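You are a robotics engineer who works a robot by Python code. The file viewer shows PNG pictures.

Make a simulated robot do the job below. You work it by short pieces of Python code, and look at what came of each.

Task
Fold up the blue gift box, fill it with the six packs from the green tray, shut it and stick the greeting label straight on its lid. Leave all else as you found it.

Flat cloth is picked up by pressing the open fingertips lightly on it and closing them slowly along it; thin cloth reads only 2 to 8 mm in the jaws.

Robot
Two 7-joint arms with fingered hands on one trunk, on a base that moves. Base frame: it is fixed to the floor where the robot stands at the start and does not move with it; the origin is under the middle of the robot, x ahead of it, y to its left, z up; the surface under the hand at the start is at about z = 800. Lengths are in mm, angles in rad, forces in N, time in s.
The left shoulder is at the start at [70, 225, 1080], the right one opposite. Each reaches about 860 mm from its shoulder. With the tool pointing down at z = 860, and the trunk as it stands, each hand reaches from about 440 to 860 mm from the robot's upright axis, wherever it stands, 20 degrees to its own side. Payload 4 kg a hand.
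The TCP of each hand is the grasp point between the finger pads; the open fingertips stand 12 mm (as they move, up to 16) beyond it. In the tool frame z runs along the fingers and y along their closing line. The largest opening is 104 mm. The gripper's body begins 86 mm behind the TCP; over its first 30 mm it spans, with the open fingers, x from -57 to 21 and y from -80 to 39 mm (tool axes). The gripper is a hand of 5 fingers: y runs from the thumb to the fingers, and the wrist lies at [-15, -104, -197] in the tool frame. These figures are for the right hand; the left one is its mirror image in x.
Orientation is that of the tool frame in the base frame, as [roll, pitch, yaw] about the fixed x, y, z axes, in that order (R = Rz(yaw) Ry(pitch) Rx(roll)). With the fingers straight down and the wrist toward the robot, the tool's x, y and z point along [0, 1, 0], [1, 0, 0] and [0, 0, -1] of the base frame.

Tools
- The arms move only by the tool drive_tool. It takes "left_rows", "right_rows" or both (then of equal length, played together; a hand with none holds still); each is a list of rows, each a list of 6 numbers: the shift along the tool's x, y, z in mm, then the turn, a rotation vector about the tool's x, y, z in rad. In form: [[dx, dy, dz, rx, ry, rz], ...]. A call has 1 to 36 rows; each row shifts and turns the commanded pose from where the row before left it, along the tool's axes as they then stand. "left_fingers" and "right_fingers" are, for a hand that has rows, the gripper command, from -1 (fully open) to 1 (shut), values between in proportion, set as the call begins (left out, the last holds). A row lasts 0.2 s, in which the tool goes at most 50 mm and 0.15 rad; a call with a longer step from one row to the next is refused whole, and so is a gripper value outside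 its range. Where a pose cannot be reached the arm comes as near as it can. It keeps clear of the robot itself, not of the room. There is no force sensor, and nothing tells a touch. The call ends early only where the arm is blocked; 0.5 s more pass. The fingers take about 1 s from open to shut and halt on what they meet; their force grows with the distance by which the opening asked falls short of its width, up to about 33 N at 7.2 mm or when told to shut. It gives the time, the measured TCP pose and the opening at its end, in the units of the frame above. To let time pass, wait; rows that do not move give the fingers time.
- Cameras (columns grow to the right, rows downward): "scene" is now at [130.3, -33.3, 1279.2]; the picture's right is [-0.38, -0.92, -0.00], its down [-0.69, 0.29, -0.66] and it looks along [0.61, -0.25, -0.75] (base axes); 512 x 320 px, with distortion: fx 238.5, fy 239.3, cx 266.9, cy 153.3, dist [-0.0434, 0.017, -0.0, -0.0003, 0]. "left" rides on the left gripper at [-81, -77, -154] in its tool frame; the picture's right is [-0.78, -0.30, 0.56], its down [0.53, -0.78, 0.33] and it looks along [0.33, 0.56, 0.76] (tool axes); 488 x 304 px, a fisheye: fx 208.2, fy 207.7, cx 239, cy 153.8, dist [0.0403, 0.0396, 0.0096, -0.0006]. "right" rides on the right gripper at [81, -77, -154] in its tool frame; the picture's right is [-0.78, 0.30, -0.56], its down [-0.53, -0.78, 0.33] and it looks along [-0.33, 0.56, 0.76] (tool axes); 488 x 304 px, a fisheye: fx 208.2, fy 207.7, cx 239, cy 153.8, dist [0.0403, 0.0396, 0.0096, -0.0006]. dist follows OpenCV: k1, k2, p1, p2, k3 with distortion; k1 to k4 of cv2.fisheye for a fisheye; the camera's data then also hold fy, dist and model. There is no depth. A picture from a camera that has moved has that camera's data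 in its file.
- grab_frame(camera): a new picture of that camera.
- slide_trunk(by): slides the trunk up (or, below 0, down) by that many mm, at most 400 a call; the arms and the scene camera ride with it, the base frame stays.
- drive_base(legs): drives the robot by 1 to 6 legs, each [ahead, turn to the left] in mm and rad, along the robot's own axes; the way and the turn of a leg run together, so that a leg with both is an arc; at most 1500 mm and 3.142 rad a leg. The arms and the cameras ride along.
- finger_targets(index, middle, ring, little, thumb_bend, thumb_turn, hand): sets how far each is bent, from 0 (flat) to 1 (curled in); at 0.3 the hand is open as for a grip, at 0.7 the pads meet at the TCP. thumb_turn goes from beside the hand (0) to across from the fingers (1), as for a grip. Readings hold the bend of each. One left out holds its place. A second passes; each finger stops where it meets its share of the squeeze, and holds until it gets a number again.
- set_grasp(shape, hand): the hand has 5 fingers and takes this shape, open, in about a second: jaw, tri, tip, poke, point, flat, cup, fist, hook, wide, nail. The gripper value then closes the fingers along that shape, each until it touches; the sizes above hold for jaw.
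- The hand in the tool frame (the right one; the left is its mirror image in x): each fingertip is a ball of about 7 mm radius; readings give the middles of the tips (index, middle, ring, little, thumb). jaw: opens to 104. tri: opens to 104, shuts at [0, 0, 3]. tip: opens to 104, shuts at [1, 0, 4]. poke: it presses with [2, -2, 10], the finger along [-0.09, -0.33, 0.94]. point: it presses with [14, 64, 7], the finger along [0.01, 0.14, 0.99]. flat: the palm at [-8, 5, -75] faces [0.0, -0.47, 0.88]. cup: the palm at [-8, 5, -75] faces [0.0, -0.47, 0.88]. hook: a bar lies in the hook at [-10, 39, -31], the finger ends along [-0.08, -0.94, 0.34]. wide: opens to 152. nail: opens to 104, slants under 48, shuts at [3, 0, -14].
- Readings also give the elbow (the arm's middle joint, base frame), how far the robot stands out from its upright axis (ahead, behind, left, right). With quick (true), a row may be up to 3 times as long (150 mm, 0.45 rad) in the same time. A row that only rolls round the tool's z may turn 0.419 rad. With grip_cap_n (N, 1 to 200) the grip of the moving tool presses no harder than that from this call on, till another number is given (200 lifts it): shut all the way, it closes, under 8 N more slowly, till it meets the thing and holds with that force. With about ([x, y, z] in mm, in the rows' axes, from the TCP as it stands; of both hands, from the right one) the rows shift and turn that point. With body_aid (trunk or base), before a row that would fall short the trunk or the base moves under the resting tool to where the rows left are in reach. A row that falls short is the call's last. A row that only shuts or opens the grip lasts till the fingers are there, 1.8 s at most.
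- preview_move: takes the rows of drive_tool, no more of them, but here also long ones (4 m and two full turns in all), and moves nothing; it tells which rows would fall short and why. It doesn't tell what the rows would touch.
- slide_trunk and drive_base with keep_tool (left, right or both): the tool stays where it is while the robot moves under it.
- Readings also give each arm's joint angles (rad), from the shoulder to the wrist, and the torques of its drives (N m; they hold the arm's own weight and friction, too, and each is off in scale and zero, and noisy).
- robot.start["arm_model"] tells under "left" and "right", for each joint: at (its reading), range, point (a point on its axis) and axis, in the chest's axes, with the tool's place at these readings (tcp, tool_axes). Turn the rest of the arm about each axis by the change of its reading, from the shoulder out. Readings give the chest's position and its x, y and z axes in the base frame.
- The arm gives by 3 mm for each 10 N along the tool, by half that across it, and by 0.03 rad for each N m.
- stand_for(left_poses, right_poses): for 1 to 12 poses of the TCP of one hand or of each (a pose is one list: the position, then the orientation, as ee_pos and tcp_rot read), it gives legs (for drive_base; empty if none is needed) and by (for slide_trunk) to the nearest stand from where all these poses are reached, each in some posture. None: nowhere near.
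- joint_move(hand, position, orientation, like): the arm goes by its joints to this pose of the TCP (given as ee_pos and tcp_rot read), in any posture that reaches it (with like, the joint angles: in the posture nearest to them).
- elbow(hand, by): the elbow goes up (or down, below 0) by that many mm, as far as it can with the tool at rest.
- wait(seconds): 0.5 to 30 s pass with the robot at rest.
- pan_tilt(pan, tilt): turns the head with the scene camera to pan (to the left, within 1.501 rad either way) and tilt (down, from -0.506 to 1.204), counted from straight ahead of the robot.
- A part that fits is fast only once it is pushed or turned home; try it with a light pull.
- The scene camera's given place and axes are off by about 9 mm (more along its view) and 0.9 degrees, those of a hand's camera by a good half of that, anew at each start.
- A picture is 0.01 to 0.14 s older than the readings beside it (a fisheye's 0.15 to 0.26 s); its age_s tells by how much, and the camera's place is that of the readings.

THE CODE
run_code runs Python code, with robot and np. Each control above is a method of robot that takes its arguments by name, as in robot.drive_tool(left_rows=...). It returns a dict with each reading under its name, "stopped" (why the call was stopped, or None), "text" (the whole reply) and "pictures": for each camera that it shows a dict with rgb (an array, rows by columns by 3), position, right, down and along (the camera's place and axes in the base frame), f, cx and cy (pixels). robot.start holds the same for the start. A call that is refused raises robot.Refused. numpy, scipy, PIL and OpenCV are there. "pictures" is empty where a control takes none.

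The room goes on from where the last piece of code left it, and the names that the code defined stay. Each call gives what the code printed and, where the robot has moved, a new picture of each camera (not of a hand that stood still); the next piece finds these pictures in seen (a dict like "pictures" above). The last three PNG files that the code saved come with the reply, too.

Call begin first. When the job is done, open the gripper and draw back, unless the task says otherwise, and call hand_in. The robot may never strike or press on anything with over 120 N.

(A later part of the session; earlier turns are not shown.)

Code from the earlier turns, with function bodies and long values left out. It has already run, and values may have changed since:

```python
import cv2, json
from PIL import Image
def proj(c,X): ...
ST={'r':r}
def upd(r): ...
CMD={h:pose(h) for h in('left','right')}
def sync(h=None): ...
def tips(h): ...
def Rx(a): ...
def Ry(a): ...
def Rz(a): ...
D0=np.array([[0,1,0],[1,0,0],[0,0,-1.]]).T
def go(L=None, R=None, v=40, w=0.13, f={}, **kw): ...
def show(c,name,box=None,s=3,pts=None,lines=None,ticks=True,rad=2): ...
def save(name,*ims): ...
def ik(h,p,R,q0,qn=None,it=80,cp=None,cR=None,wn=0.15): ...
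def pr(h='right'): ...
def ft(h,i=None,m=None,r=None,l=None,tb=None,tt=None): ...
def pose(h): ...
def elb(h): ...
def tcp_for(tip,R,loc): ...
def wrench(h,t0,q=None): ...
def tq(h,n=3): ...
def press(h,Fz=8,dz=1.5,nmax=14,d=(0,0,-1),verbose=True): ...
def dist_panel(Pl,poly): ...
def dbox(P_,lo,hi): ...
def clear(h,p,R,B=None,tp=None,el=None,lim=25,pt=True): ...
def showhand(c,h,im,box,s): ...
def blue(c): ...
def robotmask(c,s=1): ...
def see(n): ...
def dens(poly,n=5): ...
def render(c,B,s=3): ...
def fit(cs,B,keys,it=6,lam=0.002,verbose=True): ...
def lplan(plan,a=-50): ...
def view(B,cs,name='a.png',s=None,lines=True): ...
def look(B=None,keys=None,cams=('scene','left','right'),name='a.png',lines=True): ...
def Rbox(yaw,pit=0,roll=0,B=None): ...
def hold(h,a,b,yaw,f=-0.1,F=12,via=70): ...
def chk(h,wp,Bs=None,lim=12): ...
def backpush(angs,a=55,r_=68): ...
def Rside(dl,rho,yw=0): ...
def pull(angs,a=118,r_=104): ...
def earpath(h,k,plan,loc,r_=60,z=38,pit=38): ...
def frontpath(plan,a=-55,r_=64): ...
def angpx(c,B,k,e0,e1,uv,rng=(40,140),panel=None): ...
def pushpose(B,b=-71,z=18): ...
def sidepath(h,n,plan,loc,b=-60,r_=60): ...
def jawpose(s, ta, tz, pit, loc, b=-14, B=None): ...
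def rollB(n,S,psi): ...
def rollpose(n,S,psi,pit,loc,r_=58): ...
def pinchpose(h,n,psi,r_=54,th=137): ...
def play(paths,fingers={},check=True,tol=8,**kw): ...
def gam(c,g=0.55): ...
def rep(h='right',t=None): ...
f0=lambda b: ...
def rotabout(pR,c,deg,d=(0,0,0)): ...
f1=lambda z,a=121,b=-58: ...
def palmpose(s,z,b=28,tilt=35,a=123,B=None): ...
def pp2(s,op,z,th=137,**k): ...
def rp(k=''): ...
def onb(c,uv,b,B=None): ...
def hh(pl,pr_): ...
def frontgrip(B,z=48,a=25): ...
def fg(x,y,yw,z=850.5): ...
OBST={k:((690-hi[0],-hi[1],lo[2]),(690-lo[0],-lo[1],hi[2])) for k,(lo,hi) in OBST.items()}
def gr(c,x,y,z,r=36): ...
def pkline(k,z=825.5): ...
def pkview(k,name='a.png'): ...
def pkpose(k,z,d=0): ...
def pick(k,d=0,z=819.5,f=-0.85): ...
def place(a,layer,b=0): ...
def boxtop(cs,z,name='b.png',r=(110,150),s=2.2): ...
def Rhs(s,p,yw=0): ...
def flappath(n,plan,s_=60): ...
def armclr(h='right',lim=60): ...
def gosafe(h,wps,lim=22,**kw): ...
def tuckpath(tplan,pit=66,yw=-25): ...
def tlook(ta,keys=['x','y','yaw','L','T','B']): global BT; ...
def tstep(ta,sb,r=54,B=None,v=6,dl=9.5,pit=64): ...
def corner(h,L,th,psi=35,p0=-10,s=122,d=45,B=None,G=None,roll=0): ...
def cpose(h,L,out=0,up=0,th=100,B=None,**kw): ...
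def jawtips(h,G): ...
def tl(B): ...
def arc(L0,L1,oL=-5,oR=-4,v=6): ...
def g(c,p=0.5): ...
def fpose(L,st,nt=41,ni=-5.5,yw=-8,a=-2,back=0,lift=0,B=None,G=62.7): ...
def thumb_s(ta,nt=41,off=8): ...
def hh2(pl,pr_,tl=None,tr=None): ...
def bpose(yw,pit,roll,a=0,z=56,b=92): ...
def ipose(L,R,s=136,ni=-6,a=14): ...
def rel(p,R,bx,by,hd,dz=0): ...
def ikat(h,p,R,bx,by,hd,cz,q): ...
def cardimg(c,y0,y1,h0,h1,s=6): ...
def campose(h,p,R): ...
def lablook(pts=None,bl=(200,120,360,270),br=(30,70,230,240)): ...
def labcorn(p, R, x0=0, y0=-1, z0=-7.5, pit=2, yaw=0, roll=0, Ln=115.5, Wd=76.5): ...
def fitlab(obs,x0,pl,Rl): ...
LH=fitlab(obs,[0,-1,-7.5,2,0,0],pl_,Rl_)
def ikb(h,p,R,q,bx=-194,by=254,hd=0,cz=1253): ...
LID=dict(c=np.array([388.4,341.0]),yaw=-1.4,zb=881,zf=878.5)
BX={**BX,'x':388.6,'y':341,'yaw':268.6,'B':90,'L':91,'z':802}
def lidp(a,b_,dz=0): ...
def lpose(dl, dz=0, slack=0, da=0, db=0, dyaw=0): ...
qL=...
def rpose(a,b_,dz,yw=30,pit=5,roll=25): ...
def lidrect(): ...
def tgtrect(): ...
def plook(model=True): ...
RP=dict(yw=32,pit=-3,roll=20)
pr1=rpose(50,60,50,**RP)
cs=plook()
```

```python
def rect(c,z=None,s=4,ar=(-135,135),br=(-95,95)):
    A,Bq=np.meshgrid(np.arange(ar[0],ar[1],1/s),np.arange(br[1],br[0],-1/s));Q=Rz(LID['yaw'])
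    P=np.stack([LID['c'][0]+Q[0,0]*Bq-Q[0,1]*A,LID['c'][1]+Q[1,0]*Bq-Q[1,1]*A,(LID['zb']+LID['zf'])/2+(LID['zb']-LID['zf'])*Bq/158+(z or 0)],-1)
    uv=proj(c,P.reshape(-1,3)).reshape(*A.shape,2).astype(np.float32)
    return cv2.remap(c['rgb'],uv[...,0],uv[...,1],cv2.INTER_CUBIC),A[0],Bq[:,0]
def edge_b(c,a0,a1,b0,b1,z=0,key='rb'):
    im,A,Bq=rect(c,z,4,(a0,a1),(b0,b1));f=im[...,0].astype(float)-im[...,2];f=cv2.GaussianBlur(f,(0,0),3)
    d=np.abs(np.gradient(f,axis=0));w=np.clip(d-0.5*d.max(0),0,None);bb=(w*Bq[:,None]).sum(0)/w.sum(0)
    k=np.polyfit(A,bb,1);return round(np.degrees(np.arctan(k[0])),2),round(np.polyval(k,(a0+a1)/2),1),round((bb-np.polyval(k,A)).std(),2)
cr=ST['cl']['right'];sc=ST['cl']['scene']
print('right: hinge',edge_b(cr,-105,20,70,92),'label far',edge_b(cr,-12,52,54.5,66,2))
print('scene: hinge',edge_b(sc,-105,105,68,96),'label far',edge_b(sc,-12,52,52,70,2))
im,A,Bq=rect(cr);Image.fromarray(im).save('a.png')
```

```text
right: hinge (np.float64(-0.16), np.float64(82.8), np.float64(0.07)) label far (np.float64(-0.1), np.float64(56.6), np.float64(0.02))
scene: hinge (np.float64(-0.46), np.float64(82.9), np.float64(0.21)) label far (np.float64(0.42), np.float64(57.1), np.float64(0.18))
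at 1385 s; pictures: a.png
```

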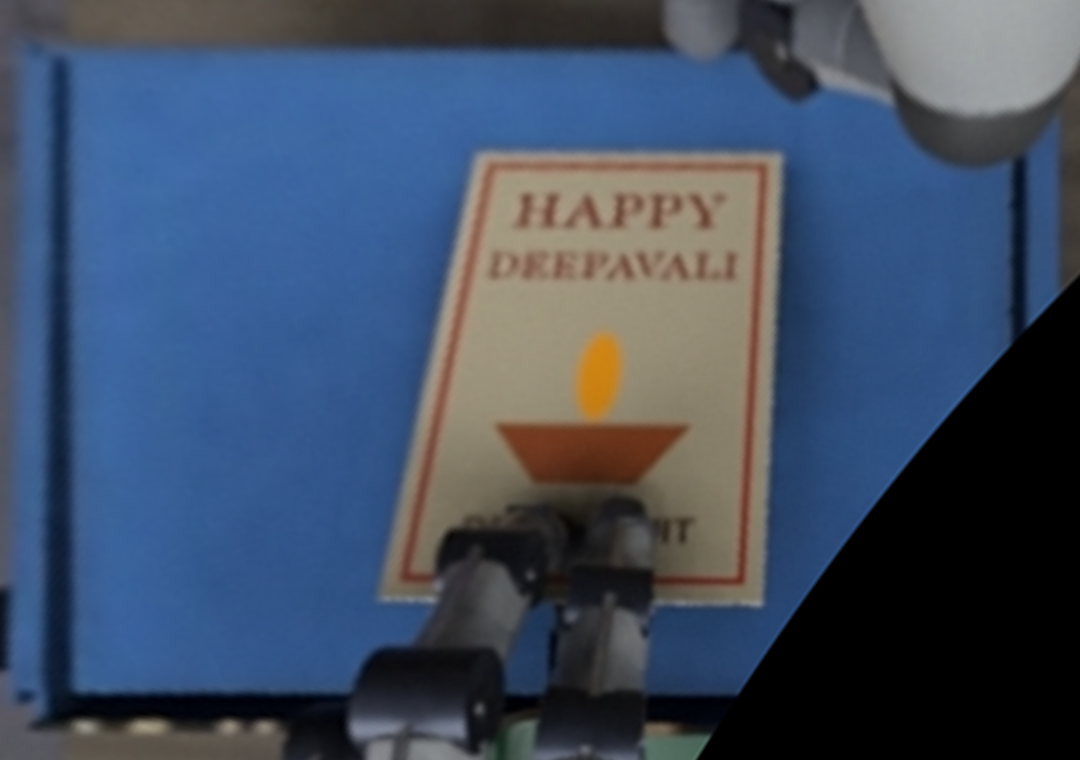

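```python
K=dict(da=-1.5,db=1.2)
go(L=[lpose(21,0,0,**K)],v=1.5)
go(L=[lpose(19,0,4,**K),lpose(16,0,10,**K),lpose(13,0,17,**K)],v=2.5,w=0.02);print(ST['r']['left_joint angles']);pr('left')
cs={n:see(n) for n in('scene','left','right')};ST['cl']=cs;cr=cs['right']
print('right: hinge',edge_b(cr,-105,20,70,92),'label far',edge_b(cr,-12,52,54.5,66,0.5))
Image.fromarray(rect(cr)[0]).save('a.png');show(g(cs['left'],.6),'b.png',(160,140,400,304),5)
```

```text
left at [347.21 322.34 918.6 ] err [ 0.65 -1.13  1.02] rot err 0.002 open 0.0
left at [343.91 322.14 906.  ] err [ 0.9  -1.43  1.87] rot err 0.005 open 0.0
[-0.208, 0.028, -0.253, 1.782, 0.977, 0.274, -1.007]
tri 0.0 [0.71, 0.71, 1.0, 1.0, 0.7, 1.0] [[-7.4, 4.1, 3.3], [10.0, 4.5, 3.6], [24.8, -4.3, -66.3], [37.0, -5.8, -69.5], [0.5, -7.5, 3.9]]
right: hinge (np.float64(-0.17), np.float64(84.0), np.float64(0.08)) label far (np.float64(-0.63), np.float64(59.7), np.float64(0.03))
at 1388 s; pictures: scene, left, a.png, b.png
```

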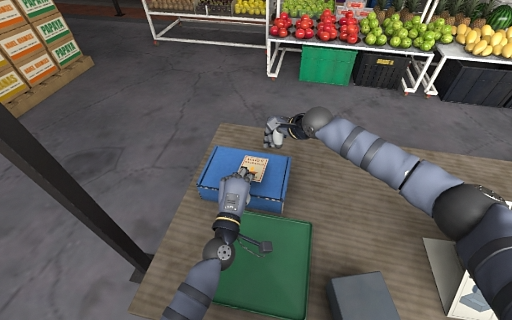

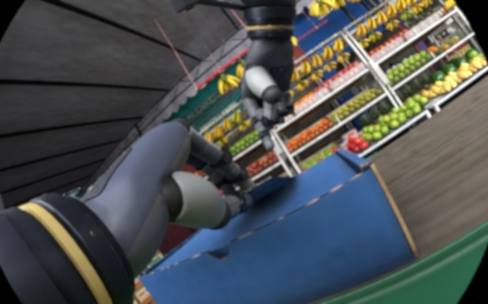

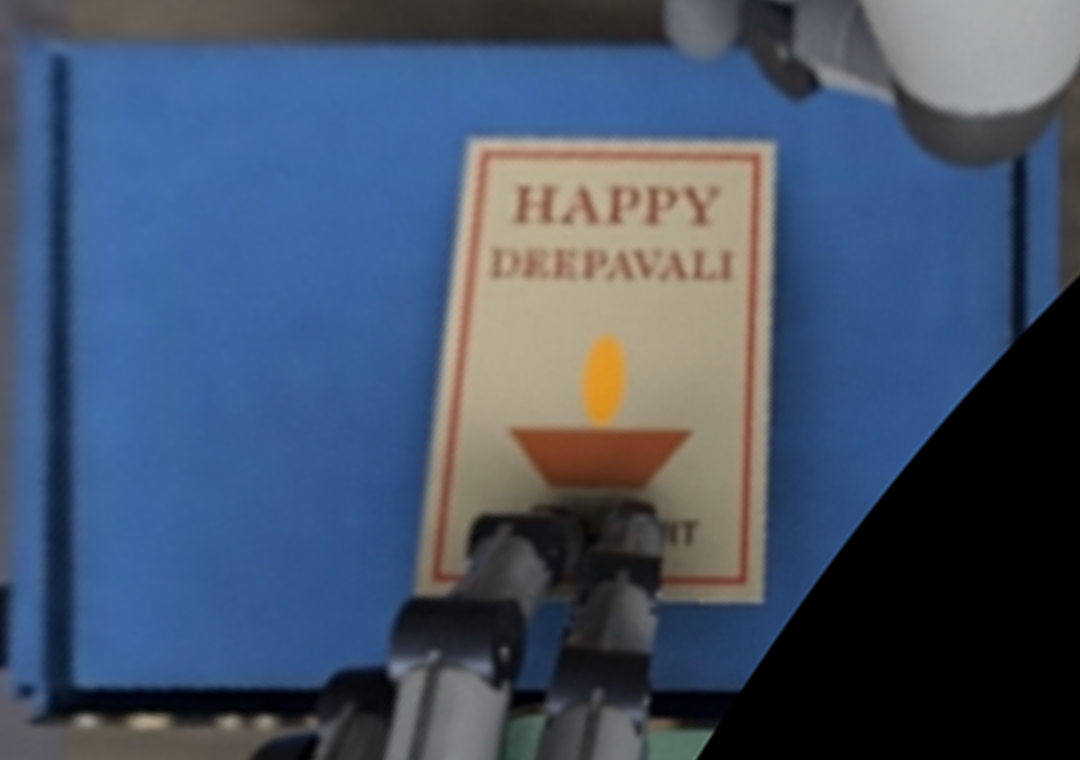

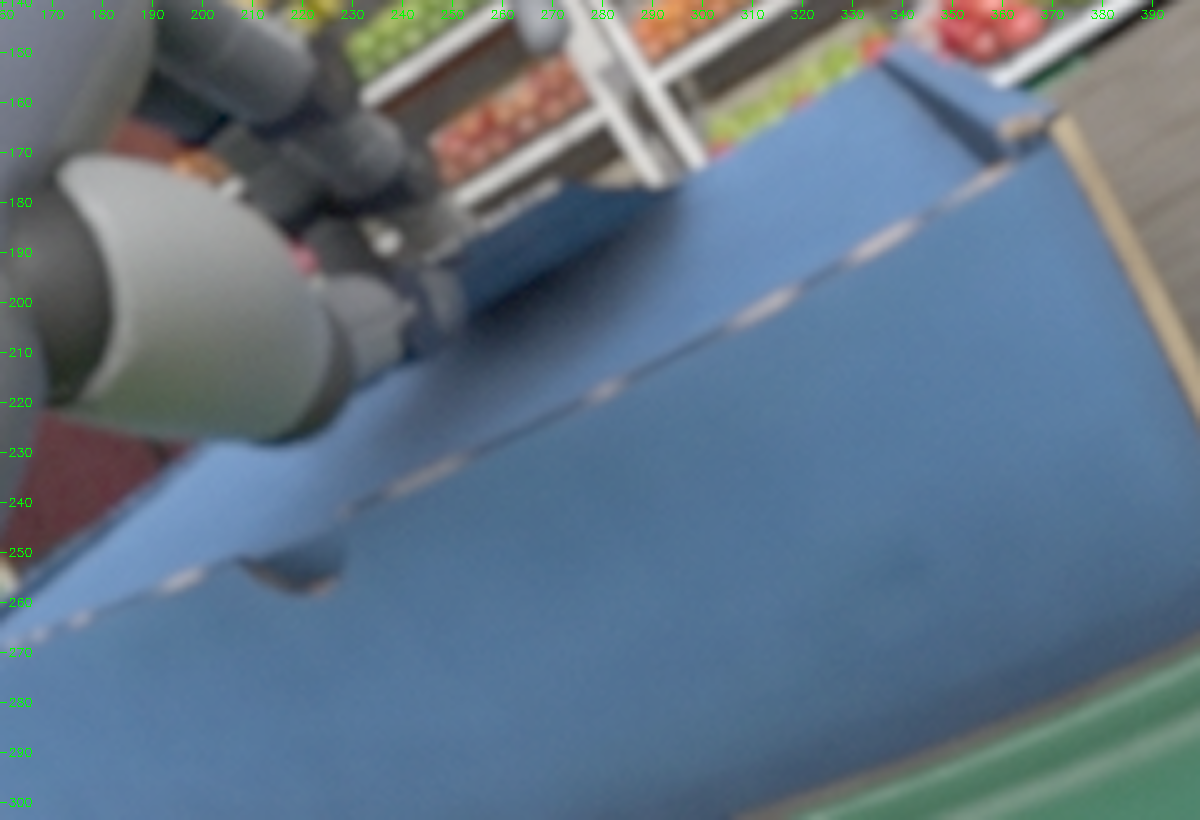

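```python
LID['c']=LID['c']+[1.2,0]
go(R=[rpose(20,49,16,**RP)],v=10);sync('right');pr('right')
go(R=[rpose(20,49,9,**RP)],v=3);t0r=tq('right')
for dz in(6,4,2.5,1.2):
    go(R=[rpose(20,49,dz,**RP)],v=1.5);w_=wrench('right',t0r);print(dz,tips('right')[0].round(1),w_.round(1),ST['r']['right_bend'][0])
    if w_[2]<-2.5: break
print(hh(pose('left'),pose('right')))
cs={n:see(n) for n in('scene','left','right')};ST['cl']=cs;cr=cs['right']
save('a.png',show(cr,None,(60,90,300,304),4),show(g(cs['left'],.6),None,(200,130,340,240),6,pts=tips('right')[0]))
```

```text
right at [439.33 316.15 906.9 ] err [ 0.62 -0.62  1.35] rot err 0.007 open 0.0
poke 0.0 [0.71, 0.93, 0.95, 0.96, 1.0, 1.0] [[1.8, 0.5, 3.9], [-8.9, -4.3, -46.6], [-24.9, -6.2, -54.6], [-36.5, -8.7, -61.3], [6.7, -2.3, -41.1]]
right at [437.63 318.87 897.6 ] err [-1.08  2.09 -0.95] rot err 0.008 open 0.0
right at [436.79 319.23 895.1 ] err [-1.93  2.46 -0.45] rot err 0.006 open 0.0
6 [436.2 322.3 892.1] [ 0.1 -0.3 -0.3] 0.71
right at [438.56 317.59 893.5 ] err [-0.15  0.81 -0.05] rot err 0.008 open 0.0
4 [437.9 320.6 890.5] [ 0.6  0.7 -0.6] 0.71
right at [438.62 319.39 893.6 ] err [-0.09  2.62  1.55] rot err 0.006 open 0.0
2.5 [438.  322.4 890.6] [ 0.3  0.6 -1.2] 0.71
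right at [438.97 319.61 893.5 ] err [0.26 2.83 2.75] rot err 0.003 open 0.0
1.2 [438.4 322.6 890.5] [-1.2 -0.  -3.2] 0.71
(64, 'idx', 'cam')
at 1394 s; pictures: scene, right, a.png
```

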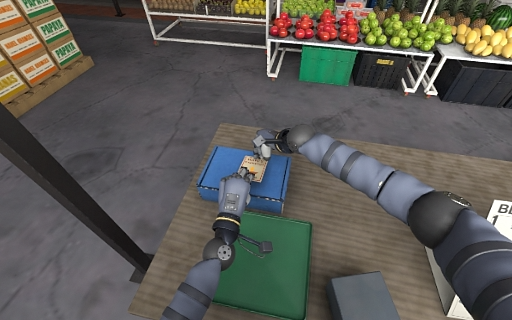

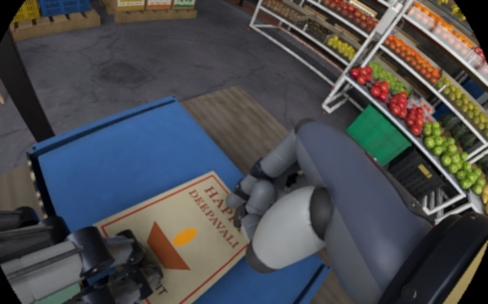

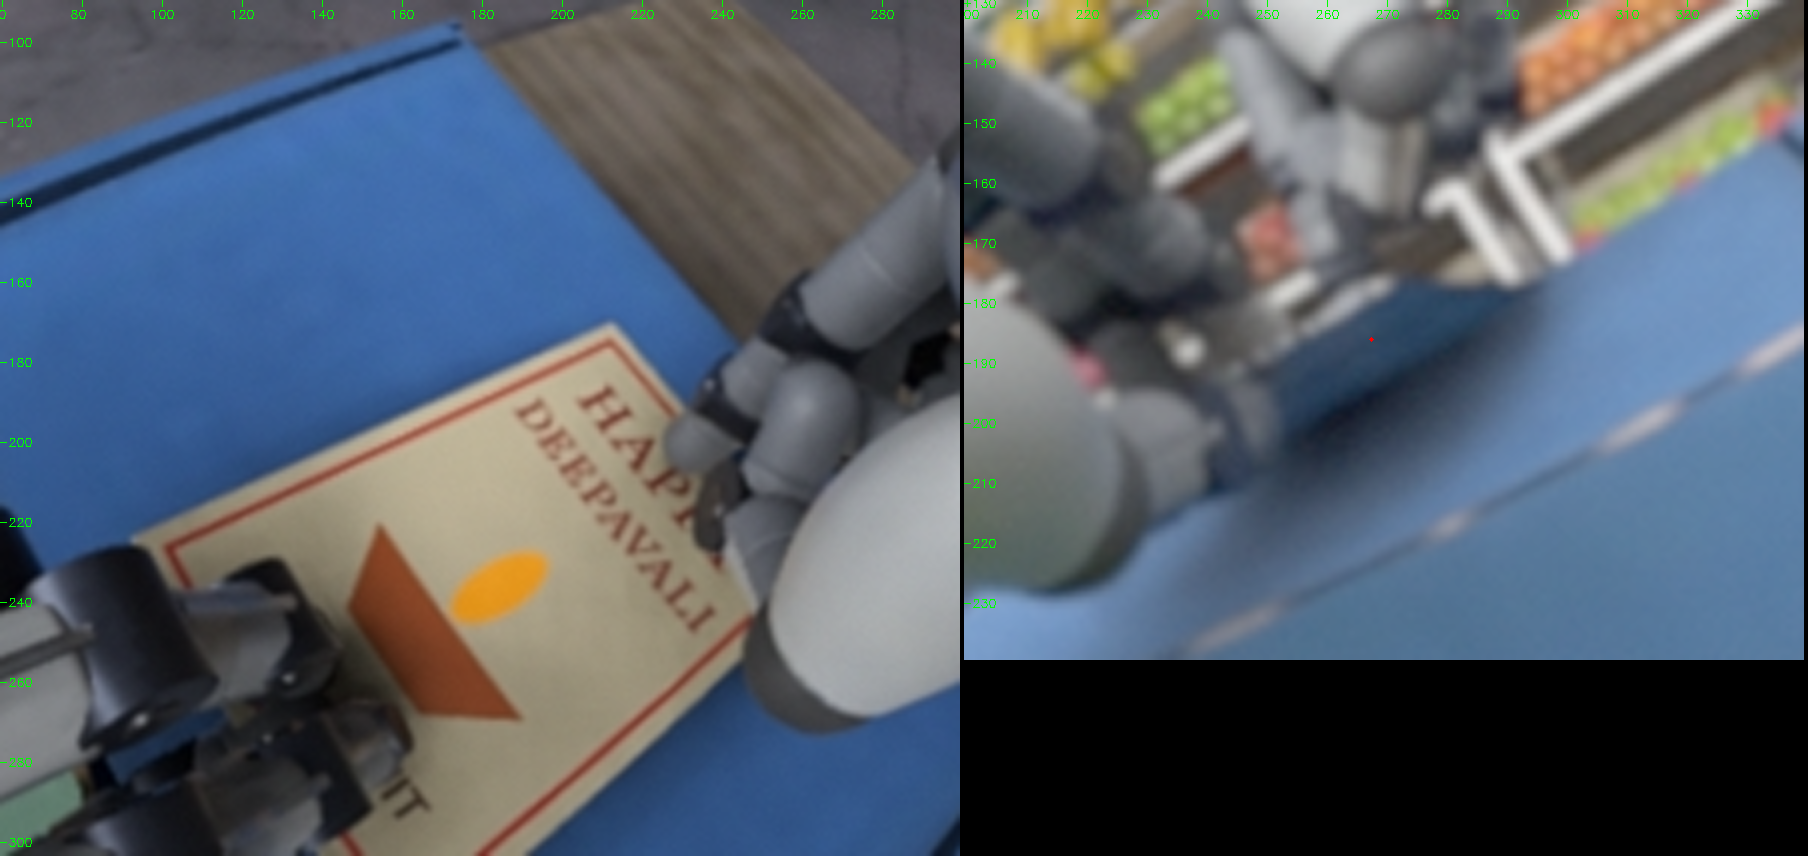

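```python
ft('left',i=0.58,m=0.58,tb=0.68);pr('left')
def rl():
    cs={n:see(n) for n in('scene','left','right')};ST['cl']=cs
    a=rect(cs['right'],s=3)[0];save('a.png',a,show(g(cs['left'],.6),None,(160,130,360,270),4.5));return cs
cs=rl();print(tips('left')[4],wrench('right',t0r))
```

```text
fingers 12.4 [0.62, 0.59, 1.0, 1.0, 0.68, 1.0] [[-10.1, 14.6, 4.7], [9.8, 19.5, 5.2], [24.8, -4.3, -66.3], [37.0, -5.8, -69.5], [0.7, -9.4, 3.2]]
[341.85 322.63 896.01] [-1.48 -0.9  -3.1 ]
at 1396 s; pictures: scene, left, a.png
```

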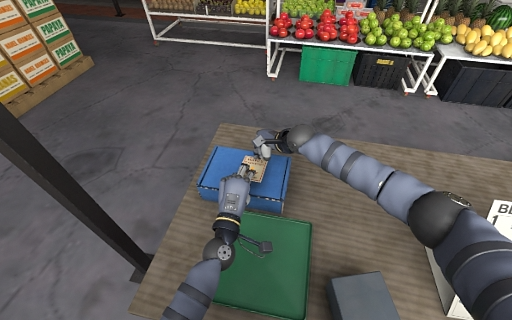

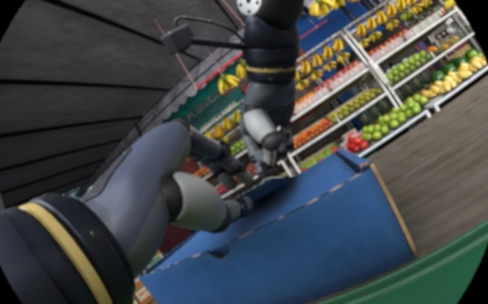

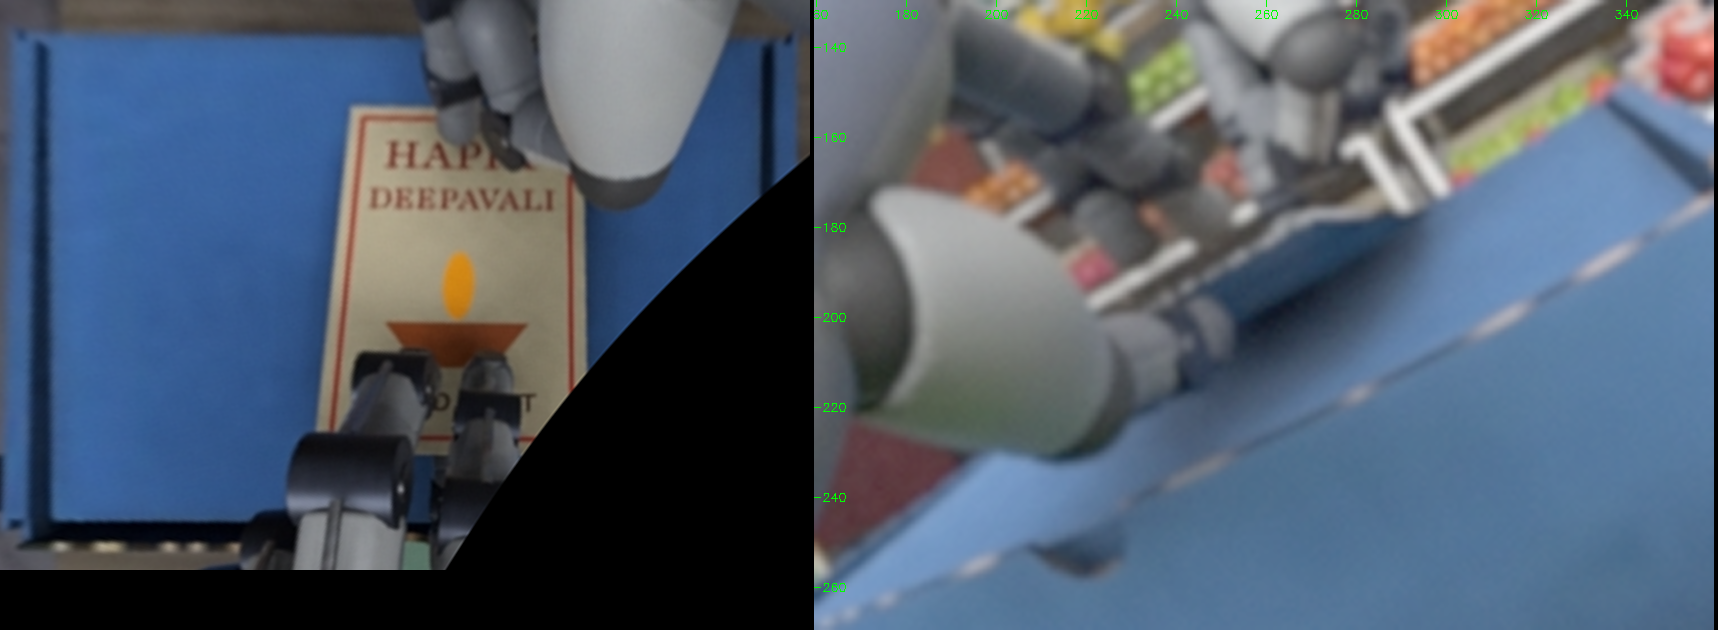

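```python
sync('left');pL,RL=CMD['left'];th=tips('left')[4];loc=np.array(ST['r']['left_fingertips'][4])
R1=RL@Rx(7);fw=Rz(LID['yaw'])@[1,0,0]
wl_=[(th-fw*4+[0,0,-6]-R1@loc,R1),(th-fw*13+[0,0,-7]-R1@loc,R1),(th-fw*24+[0,0,-5]-R1@loc,R1)]
print([clear('left',*w_,BX,lim=10,pt=False) for w_ in wl_],np.degrees(np.arccos(-R1[2,2])))
pR,RR=CMD['right']
go(L=wl_,R=[(pR+[0,0,-0.8],RR),(pR+[0,0,-1.6],RR),(pR+[0,0,-3],RR)],v=1.6,w=0.02)
cs=rl();print(tips('left')[4],tips('right')[0],wrench('right',t0r))
```

```text
[['F-thumb 5', 'L-thumb 2', 'T-thumb 5'], ['F-thumb 2', 'L-thumb 1', 'T-thumb 4'], ['F-thumb 3', 'L-thumb 4', 'T-thumb 6']] 54.40068998643865
left at [322.02 323.73 900.2 ] err [ 1.3   1.15 -0.32] rot err 0.004 open 20.2
right at [438.38 320.15 889.7 ] err [-0.33  3.38  1.95] rot err 0.006 open 0.0
[317.8  325.01 889.58] [434.31 322.35 888.1 ] [-0.73  0.07 -2.12]
at 1401 s; pictures: scene, left, a.png
```

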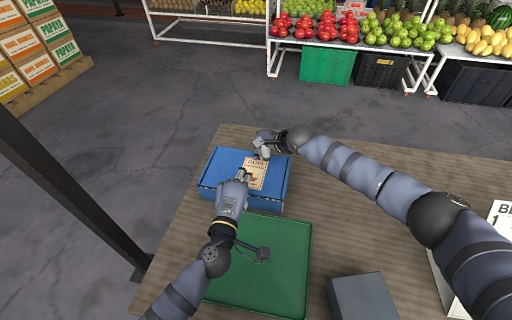

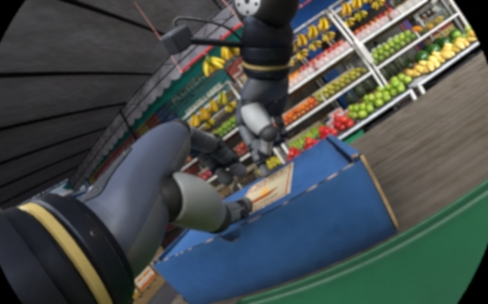

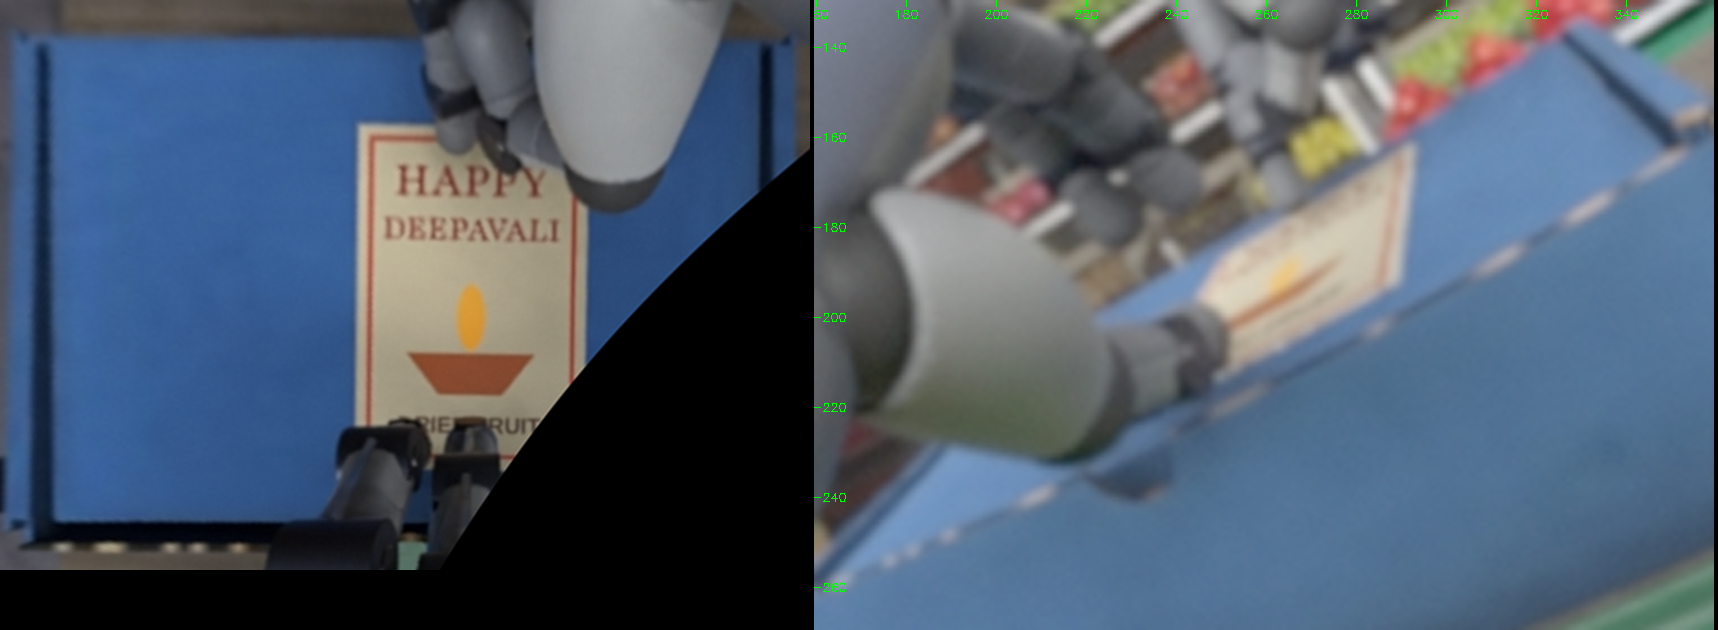

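```python
pL,RL=CMD['left']
go(L=[(pL+[-15,0,20],RL),(pL+[-50,30,70],Rbox(0,45))],v=12);print(ST['r']['left_joint angles'])
def edge_a(c,b0,b1,a0,a1,z=0):
    im,A,Bq=rect(c,z,4,(a0,a1),(b0,b1));f=im[...,0].astype(float)-im[...,2];f=cv2.GaussianBlur(f,(0,0),3)
    d=np.abs(np.gradient(f,axis=1));w=np.clip(d-0.5*d.max(1)[:,None],0,None);aa=(w*A[None]).sum(1)/w.sum(1)
    k=np.polyfit(Bq,aa,1);return float(round(-np.degrees(np.arctan(k[0])),2)),float(round(np.polyval(k,0),1))
def meas(c):
    print('hinge',[float(x) for x in edge_b(c,-105,-10,70,92)],'label left edge',edge_a(c,-50,45,-26,-13.5),'far',[float(x) for x in edge_b(c,-12,3,51.8,66)])
cs=rl();meas(cs['right'])
go(R=[(CMD['right'][0]+fw*5.5,None)],v=1)
cs=rl();meas(cs['right']);print(tips('right')[0],wrench('right',t0r))
```

```text
left at [270.32 353.35 972.2 ] err [-0.4   0.78  1.68] rot err 0.002 open 20.2
[-0.215, 0.487, -0.473, 2.33, 2.445, 0.805, -2.176]
hinge [-0.26, 82.2, 0.09] label left edge (-0.34, -15.6) far [-0.82, 53.9, 0.01]
right at [442.78 320.18 889.6 ] err [-1.43  3.54  1.85] rot err 0.005 open 0.0
hinge [-0.29, 82.0, 0.07] label left edge (-0.63, -16.5) far [-0.7, 53.7, 0.01]
[440.37 323.04 888.29] [ 0.73 -1.14 -4.34]
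at 1405 s; pictures: scene, right, left, a.png
```

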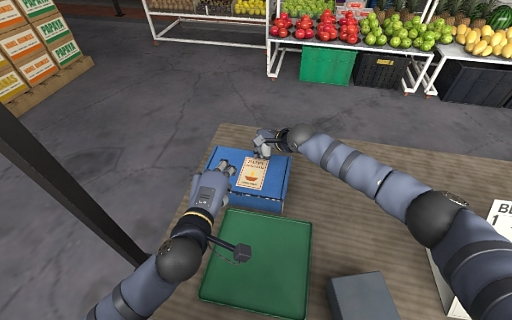

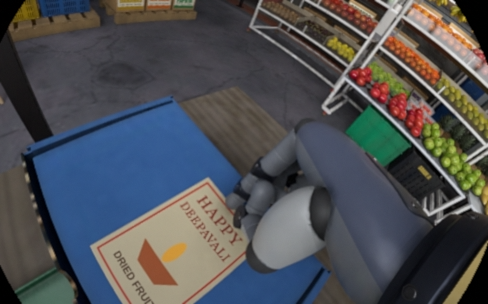

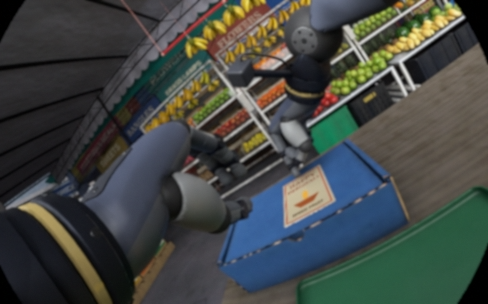

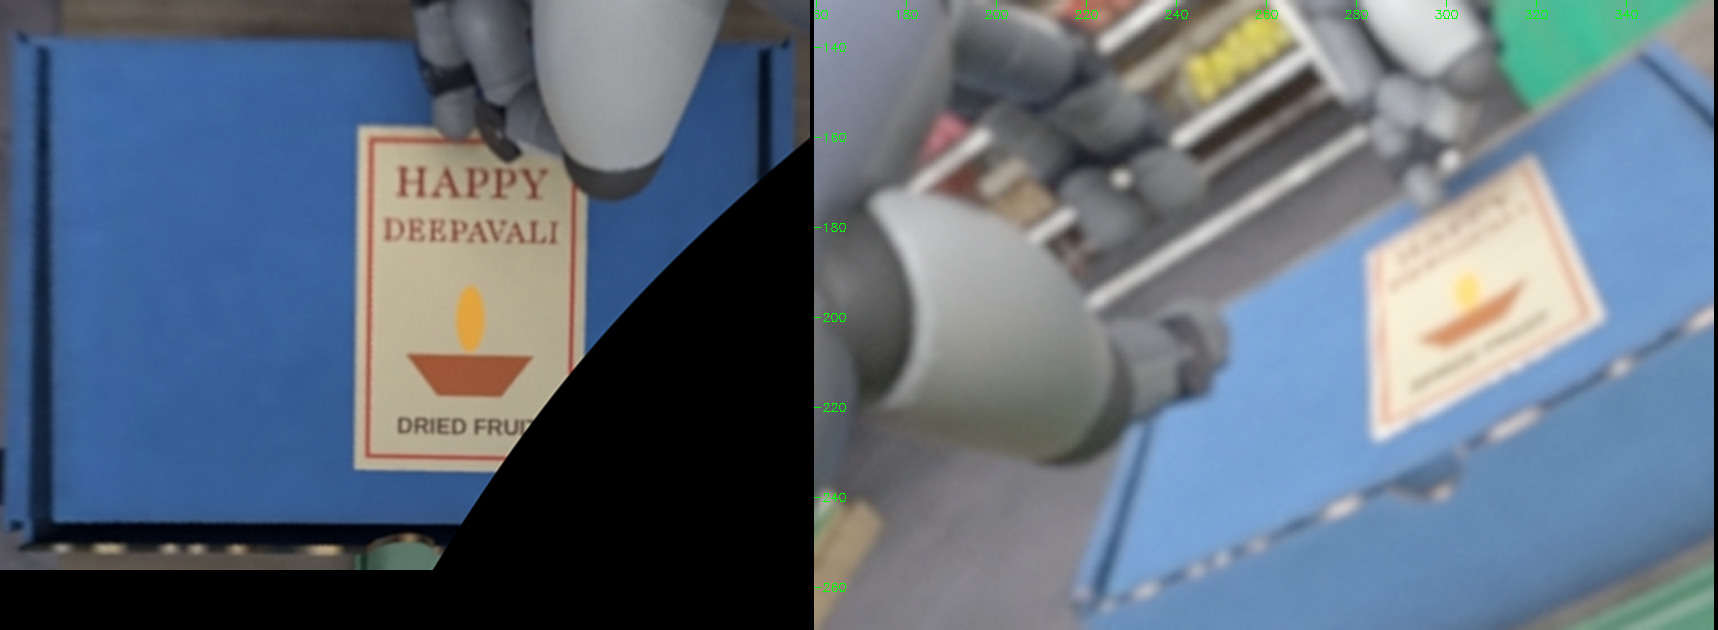

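```python
go(R=[(CMD['right'][0]+[0,0,14],None)],v=5)
go(L=[(np.array([280,490,985.]),Rbox(-10,42))],v=15);print(ST['r']['left_joint angles'],elb('left'))
for a_,b_ in((22,-4),(-6,-51),(50,-51),(-6,43),(50,43)):
    p,R=rpose(a_,b_,0,**RP);q=ST['r']['right_joint angles'];q,e,el,m=ik('right',p,R,q,qn=q,it=60);print(a_,b_,round(e),q.round(2),el.round(),clear('right',p,R,BX,el=el,lim=60,pt=False)[:3],hh(pose('left'),(p,R)))
```

```text
right at [444.46 318.51 901.5 ] err [ 0.25  1.86 -0.25] rot err 0.004 open 0.0
left at [281.45 490.97 984.4 ] err [ 1.45  0.97 -0.6 ] rot err 0.007 open 20.2
[-0.452, 1.204, -0.105, 2.246, 2.531, 0.464, -1.501] [-166.26  721.72 1135.2 ]
22 -4 0 [ 0.98  0.19 -1.32  1.31  0.75 -0.72  0.76] [ 145.  -76. 1078.] ['B-ring 52', 'L-idx -2', 'Rp-lit 57'] (160, 'idx', 'cam')
-6 -51 0 [ 0.91  0.16 -1.31  1.44  0.57 -0.82  0.9 ] [ 132.  -66. 1057.] ['F-idx 30', 'L-idx -2', 'T-idx 22'] (131, 'cam', 'cam')
50 -51 0 [ 0.89  0.31 -1.28  1.57  0.62 -0.8   0.86] [ 121. -117. 1057.] ['card4-forearm 54', 'F-idx 30', 'L-idx -2'] (172, 'cam', 'cam')
-6 43 0 [ 1.07  0.03 -1.35  0.99  0.94 -0.62  0.58] [ 162.  -23. 1101.] ['B-idx 32', 'L-idx -2'] (140, 'idx', 'cam')
50 43 0 [ 1.05  0.19 -1.34  1.14  0.97 -0.63  0.55] [ 157.  -77. 1097.] ['B-idx 32', 'L-idx -2', 'Bep-lit 50'] (194, 'idx', 'cam')
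at 1408 s; pictures: scene, right, left
```

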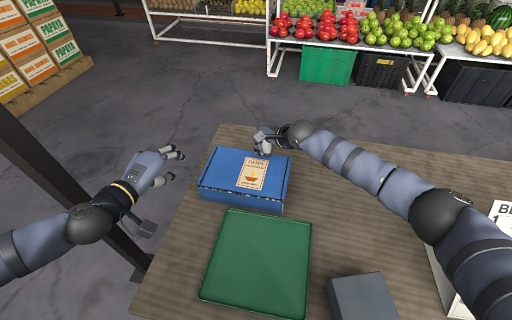

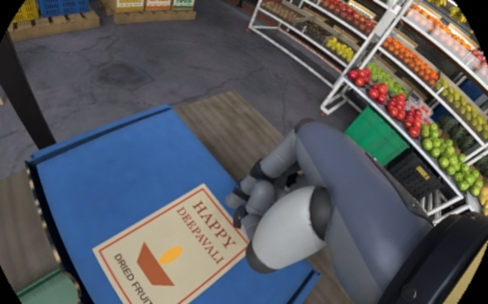

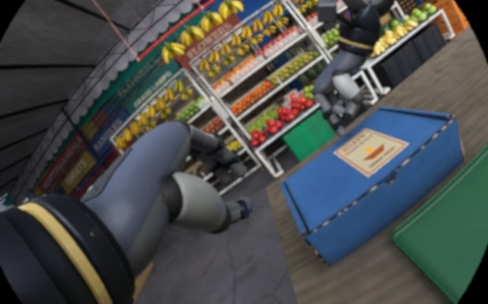

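```python
def dab(a_,b_,F=11,hold=0.6,sy=True):
    go(R=[rpose(a_,b_,8,**RP)],v=12)
    if sy: sync('right')
    go(R=[rpose(a_,b_,4,**RP)],v=4)
    Fm=press('right',F,dz=1.8,nmax=10)
    upd(robot.wait(seconds=hold));tp=tips('right')[0];print('   tip a,b',(Rz(LID['yaw']).T@(tp-lidp(0,0))).round(1)[[1,0,2]]*[-1,1,1],ST['r']['right_bend'][0],armclr('right'))
    go(R=[rpose(a_,b_,9,**RP)],v=6)
dab(22,-4)
cs=rl();meas(cs['right'])
```

```text
right at [386.1  318.04 899.5 ] err [0.42 1.96 2.79] rot err 0.004 open 0.0
right at [386.24 317.24 890.7 ] err [ 0.57  1.17 -2.01] rot err 0.007 open 0.0
right pressed 3 [385.68 316.07 884.51] [386.87 316.6  889.5 ] F [ -1.42   0.58 -12.79] tips z [887.5  929.74 931.89 934.13 929.3 ]
   tip a,b [20.4 -2.9  6.5] 0.71 (array([ 151.,  -77., 1083.]), [])
right at [386.22 315.98 895.7 ] err [ 0.55 -0.09 -2.01] rot err 0.004 open 0.0
hinge [-0.61, 81.4, 0.14] label left edge (-0.42, -16.1) far [-0.45, 53.9, 0.04]
at 1415 s; pictures: scene, right, a.png
```

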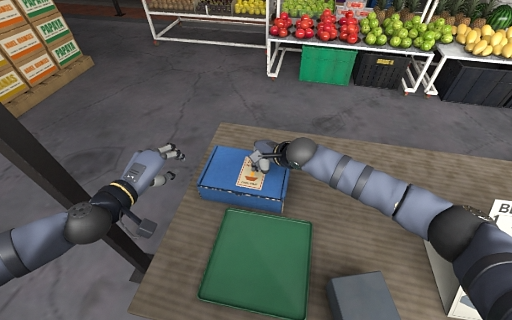

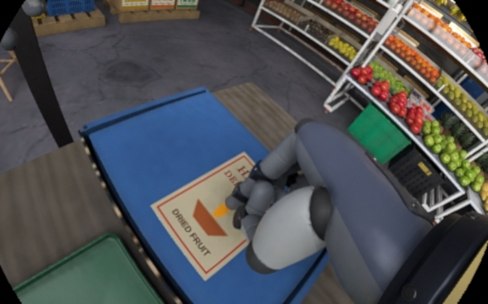

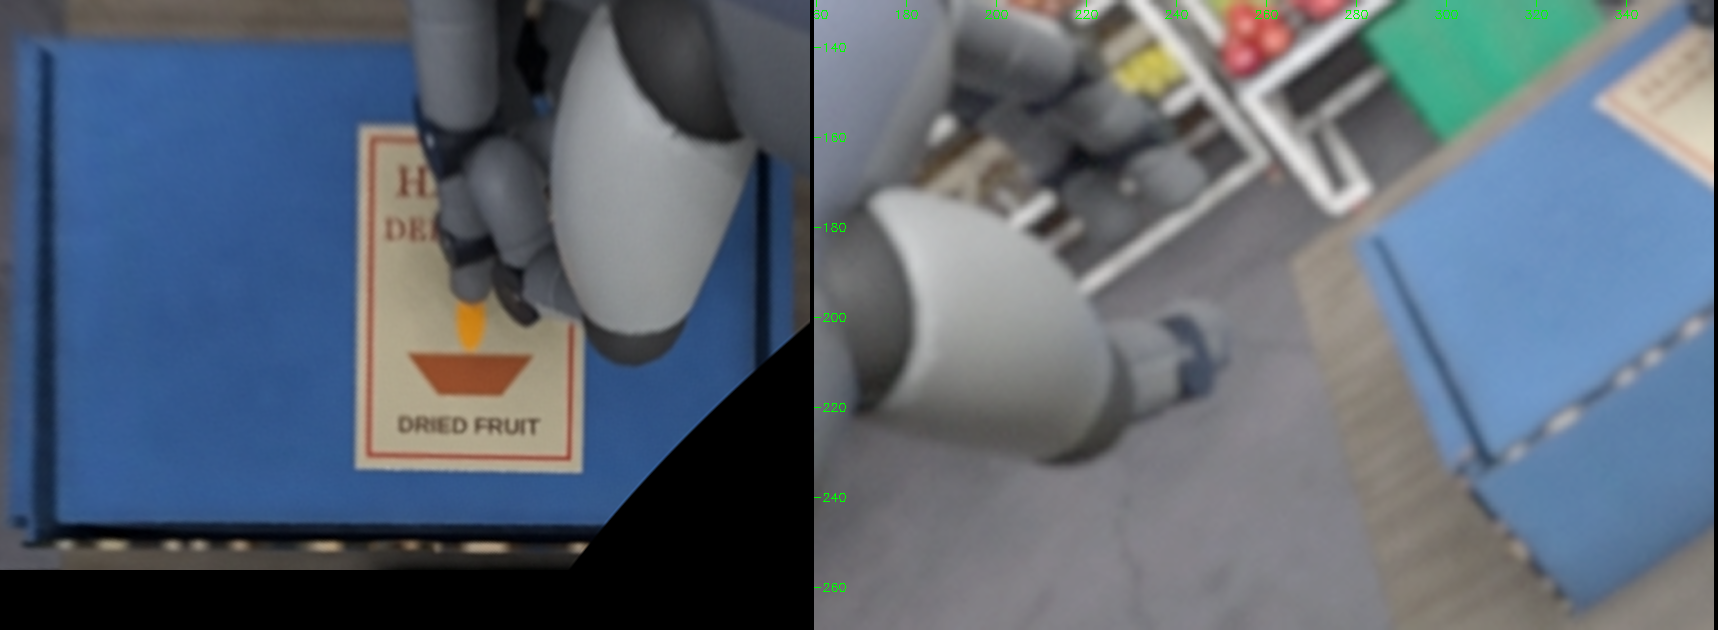

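```python
import io,contextlib
for a_,b_ in((22,20),(22,43),(-6,43),(-6,12),(-6,-20),(-6,-51),(22,-51),(22,-27),(50,-51),(50,-20),(50,12),(50,43)):
    s_=io.StringIO()
    with contextlib.redirect_stdout(s_): dab(a_,b_,F=9)
    L_=s_.getvalue().split('\n');print(a_,b_,[l[l.find('F ['):l.find('tips')] for l in L_ if 'pressed' in l],[l for l in L_ if 'tip a' in l or 'OFF' in l or 'TEXT' in l or 'NOT' in l])
go(R=[rpose(70,30,60,**RP)],v=12)
cs=rl();meas(cs['right'])
```

```text
22 20 ['F [ -0.73  -0.3  -10.22] '] ['   tip a,b [23.4 19.1  8.1] 0.71 (array([ 158.,  -65., 1090.]), [])']
22 43 ['F [-1.56 -0.76 -9.38] '] ['   tip a,b [24.7 44.8  7.9] 0.71 (array([ 163.,  -58., 1100.]), [])']
-6 43 ['F [ -1.09   2.3  -10.61] '] ['   tip a,b [-5.8 40.2  7.7] 0.71 (array([ 163.,  -29., 1103.]), [])']
-6 12 ['F [  1.     4.25 -11.72] '] ['   tip a,b [-9.1 11.3  6.2] 0.71 (array([ 160.,  -41., 1092.]), [])']
-6 -20 ['F [ -1.44   0.19 -10.71] '] ['   tip a,b [ -6.2 -18.8   7.4] 0.72 (array([ 151.,  -58., 1079.]), [])']
-6 -51 ['F [ -0.76   0.84 -11.51] '] ['   tip a,b [ -6.6 -53.5   5.4] 0.71 (array([ 139.,  -69., 1068.]), [])']
22 -51 ['F [ -0.42   2.19 -10.26] '] ['   tip a,b [ 19.9 -51.9   4.9] 0.71 (array([ 138.,  -95., 1068.]), [])']
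22 -27 ['F [ 0.7   2.52 -9.32] '] ['   tip a,b [ 23.2 -27.4   6.6] 0.71 (array([ 150.,  -89., 1082.]), [])']
50 -51 ['F [ -0.96   1.93 -10.3 ] '] ["   tip a,b [ 48.2 -50.6   6.4] 0.71 (array([ 133., -120., 1071.]), ['card4-forearm 49', 'card5-forearm 56'])"]
50 -20 ['F [ -0.12   2.06 -10.56] '] ["   tip a,b [ 49.4 -20.5   5.6] 0.71 (array([ 143., -109., 1081.]), ['card4-forearm 55', 'card5-forearm 56'])"]
50 12 ['F [ -0.03   2.95 -12.2 ] '] ["   tip a,b [51.2 11.9  6.7] 0.71 (array([ 156.,  -98., 1094.]), ['card5-forearm 58'])"]
50 43 ['F [-1.81  1.41 -9.27] '] ['   tip a,b [50.2 42.7  9.1] 0.71 (array([ 160.,  -79., 1100.]), [])']
right at [418.81 266.49 949.2 ] err [ 0.32 -0.77 -0.04] rot err 0.008 open 0.0
hinge [-0.22, 83.9, 0.06] label left edge (-0.59, -17.7) far [-0.54, 54.7, 0.04]
at 1504 s; pictures: scene, right, a.png
```

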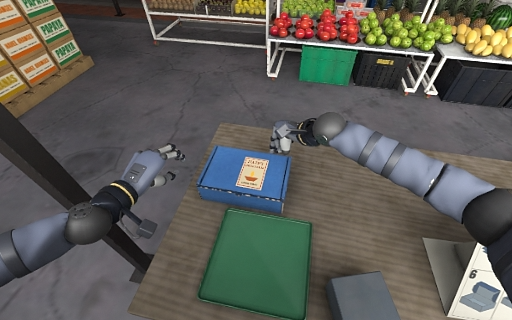

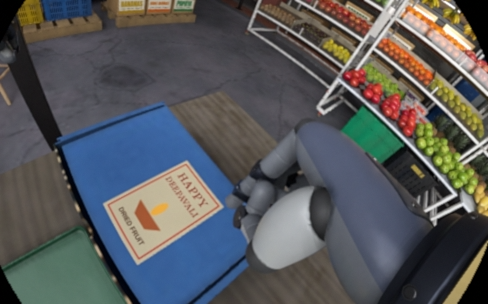

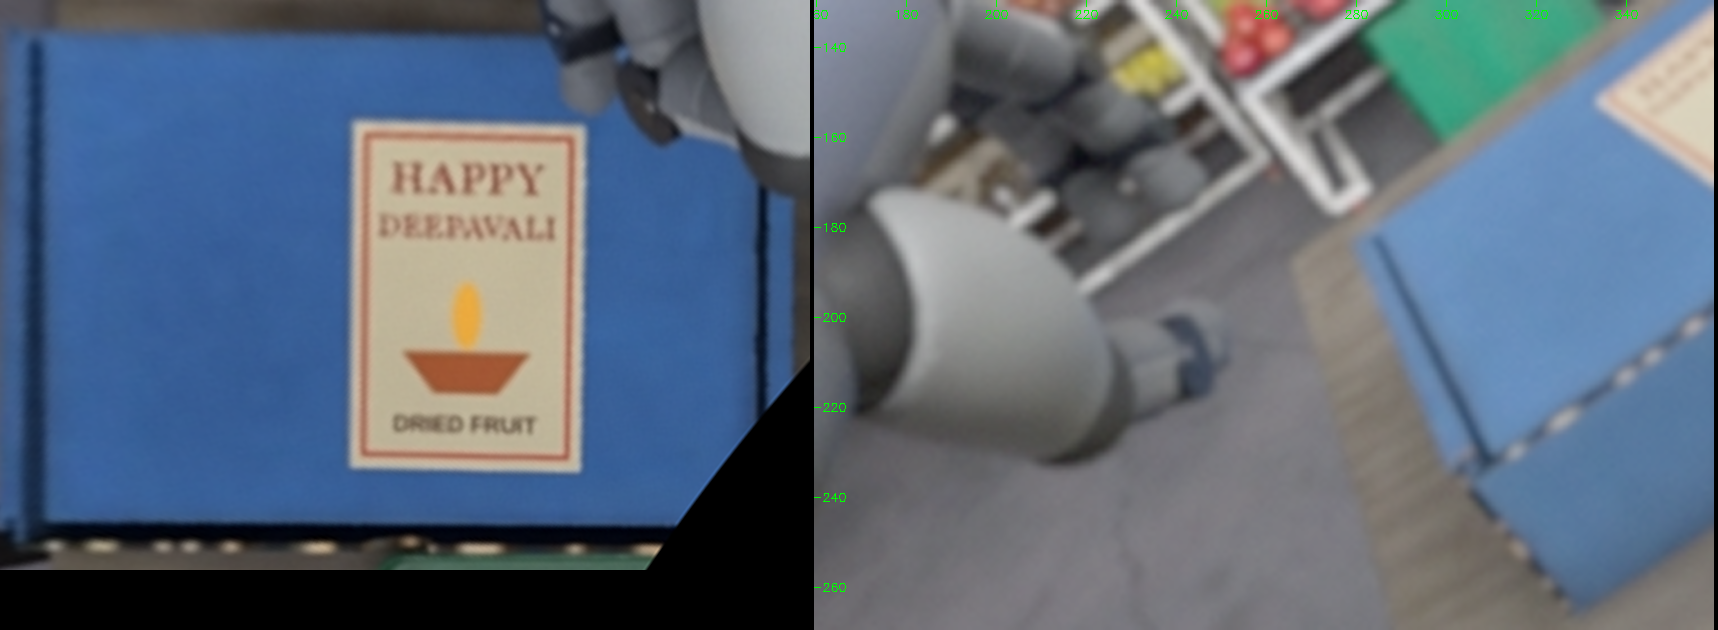

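```python
for a_ in(22,-4,48):
    s_=io.StringIO()
    with contextlib.redirect_stdout(s_):
        go(R=[rpose(a_,-50,12,**RP)],v=14);sync('right');go(R=[rpose(a_,-50,4,**RP)],v=4)
        press('right',6,dz=1.5,nmax=10);p0=CMD['right'][0]
        go(R=[(p0+lidp(a_,43)-lidp(a_,-50),None)],v=6,tol=12);e_=pose('right')[0]-CMD['right'][0]
        go(R=[rpose(a_,43,14,**RP)],v=6)
    print(a_,e_.round(1),[l for l in s_.getvalue().split('\n') if 'pressed' in l or 'OFF' in l or 'TEXT' in l or 'NOT' in l])
go(R=[rpose(90,50,80,**RP)],v=12)
cs=rl();meas(cs['right'])
```

```text
22 [-2.9  1.4  6.2] ['right pressed 5 [339.69 317.19 881.98] [339.01 318.08 888.4 ] F [ 0.46  1.16 -8.02] tips z [885.98 928.78 930.99 933.29 928.97]']
-4 [-1.1 -0.3  4.9] ['right pressed 5 [340.33 343.19 881.98] [338.43 342.85 887.  ] F [-0.53 -1.44 -7.49] tips z [885.08 927.09 929.09 931.23 927.45]']
48 [-3.1 -0.5  5. ] ['right pressed 4 [339.06 291.2  883.48] [338.38 293.13 887.3 ] F [ 0.03  1.85 -7.4 ] tips z [885.97 927.53 929.64 931.86 927.8 ]']
right at [438.18 245.96 970.2 ] err [ 0.18 -0.81  0.64] rot err 0.004 open 0.0
hinge [-0.21, 82.3, 0.07] label left edge (-0.43, -17.3) far [-0.59, 53.9, 0.03]
at 1542 s; pictures: scene, right, a.png
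```

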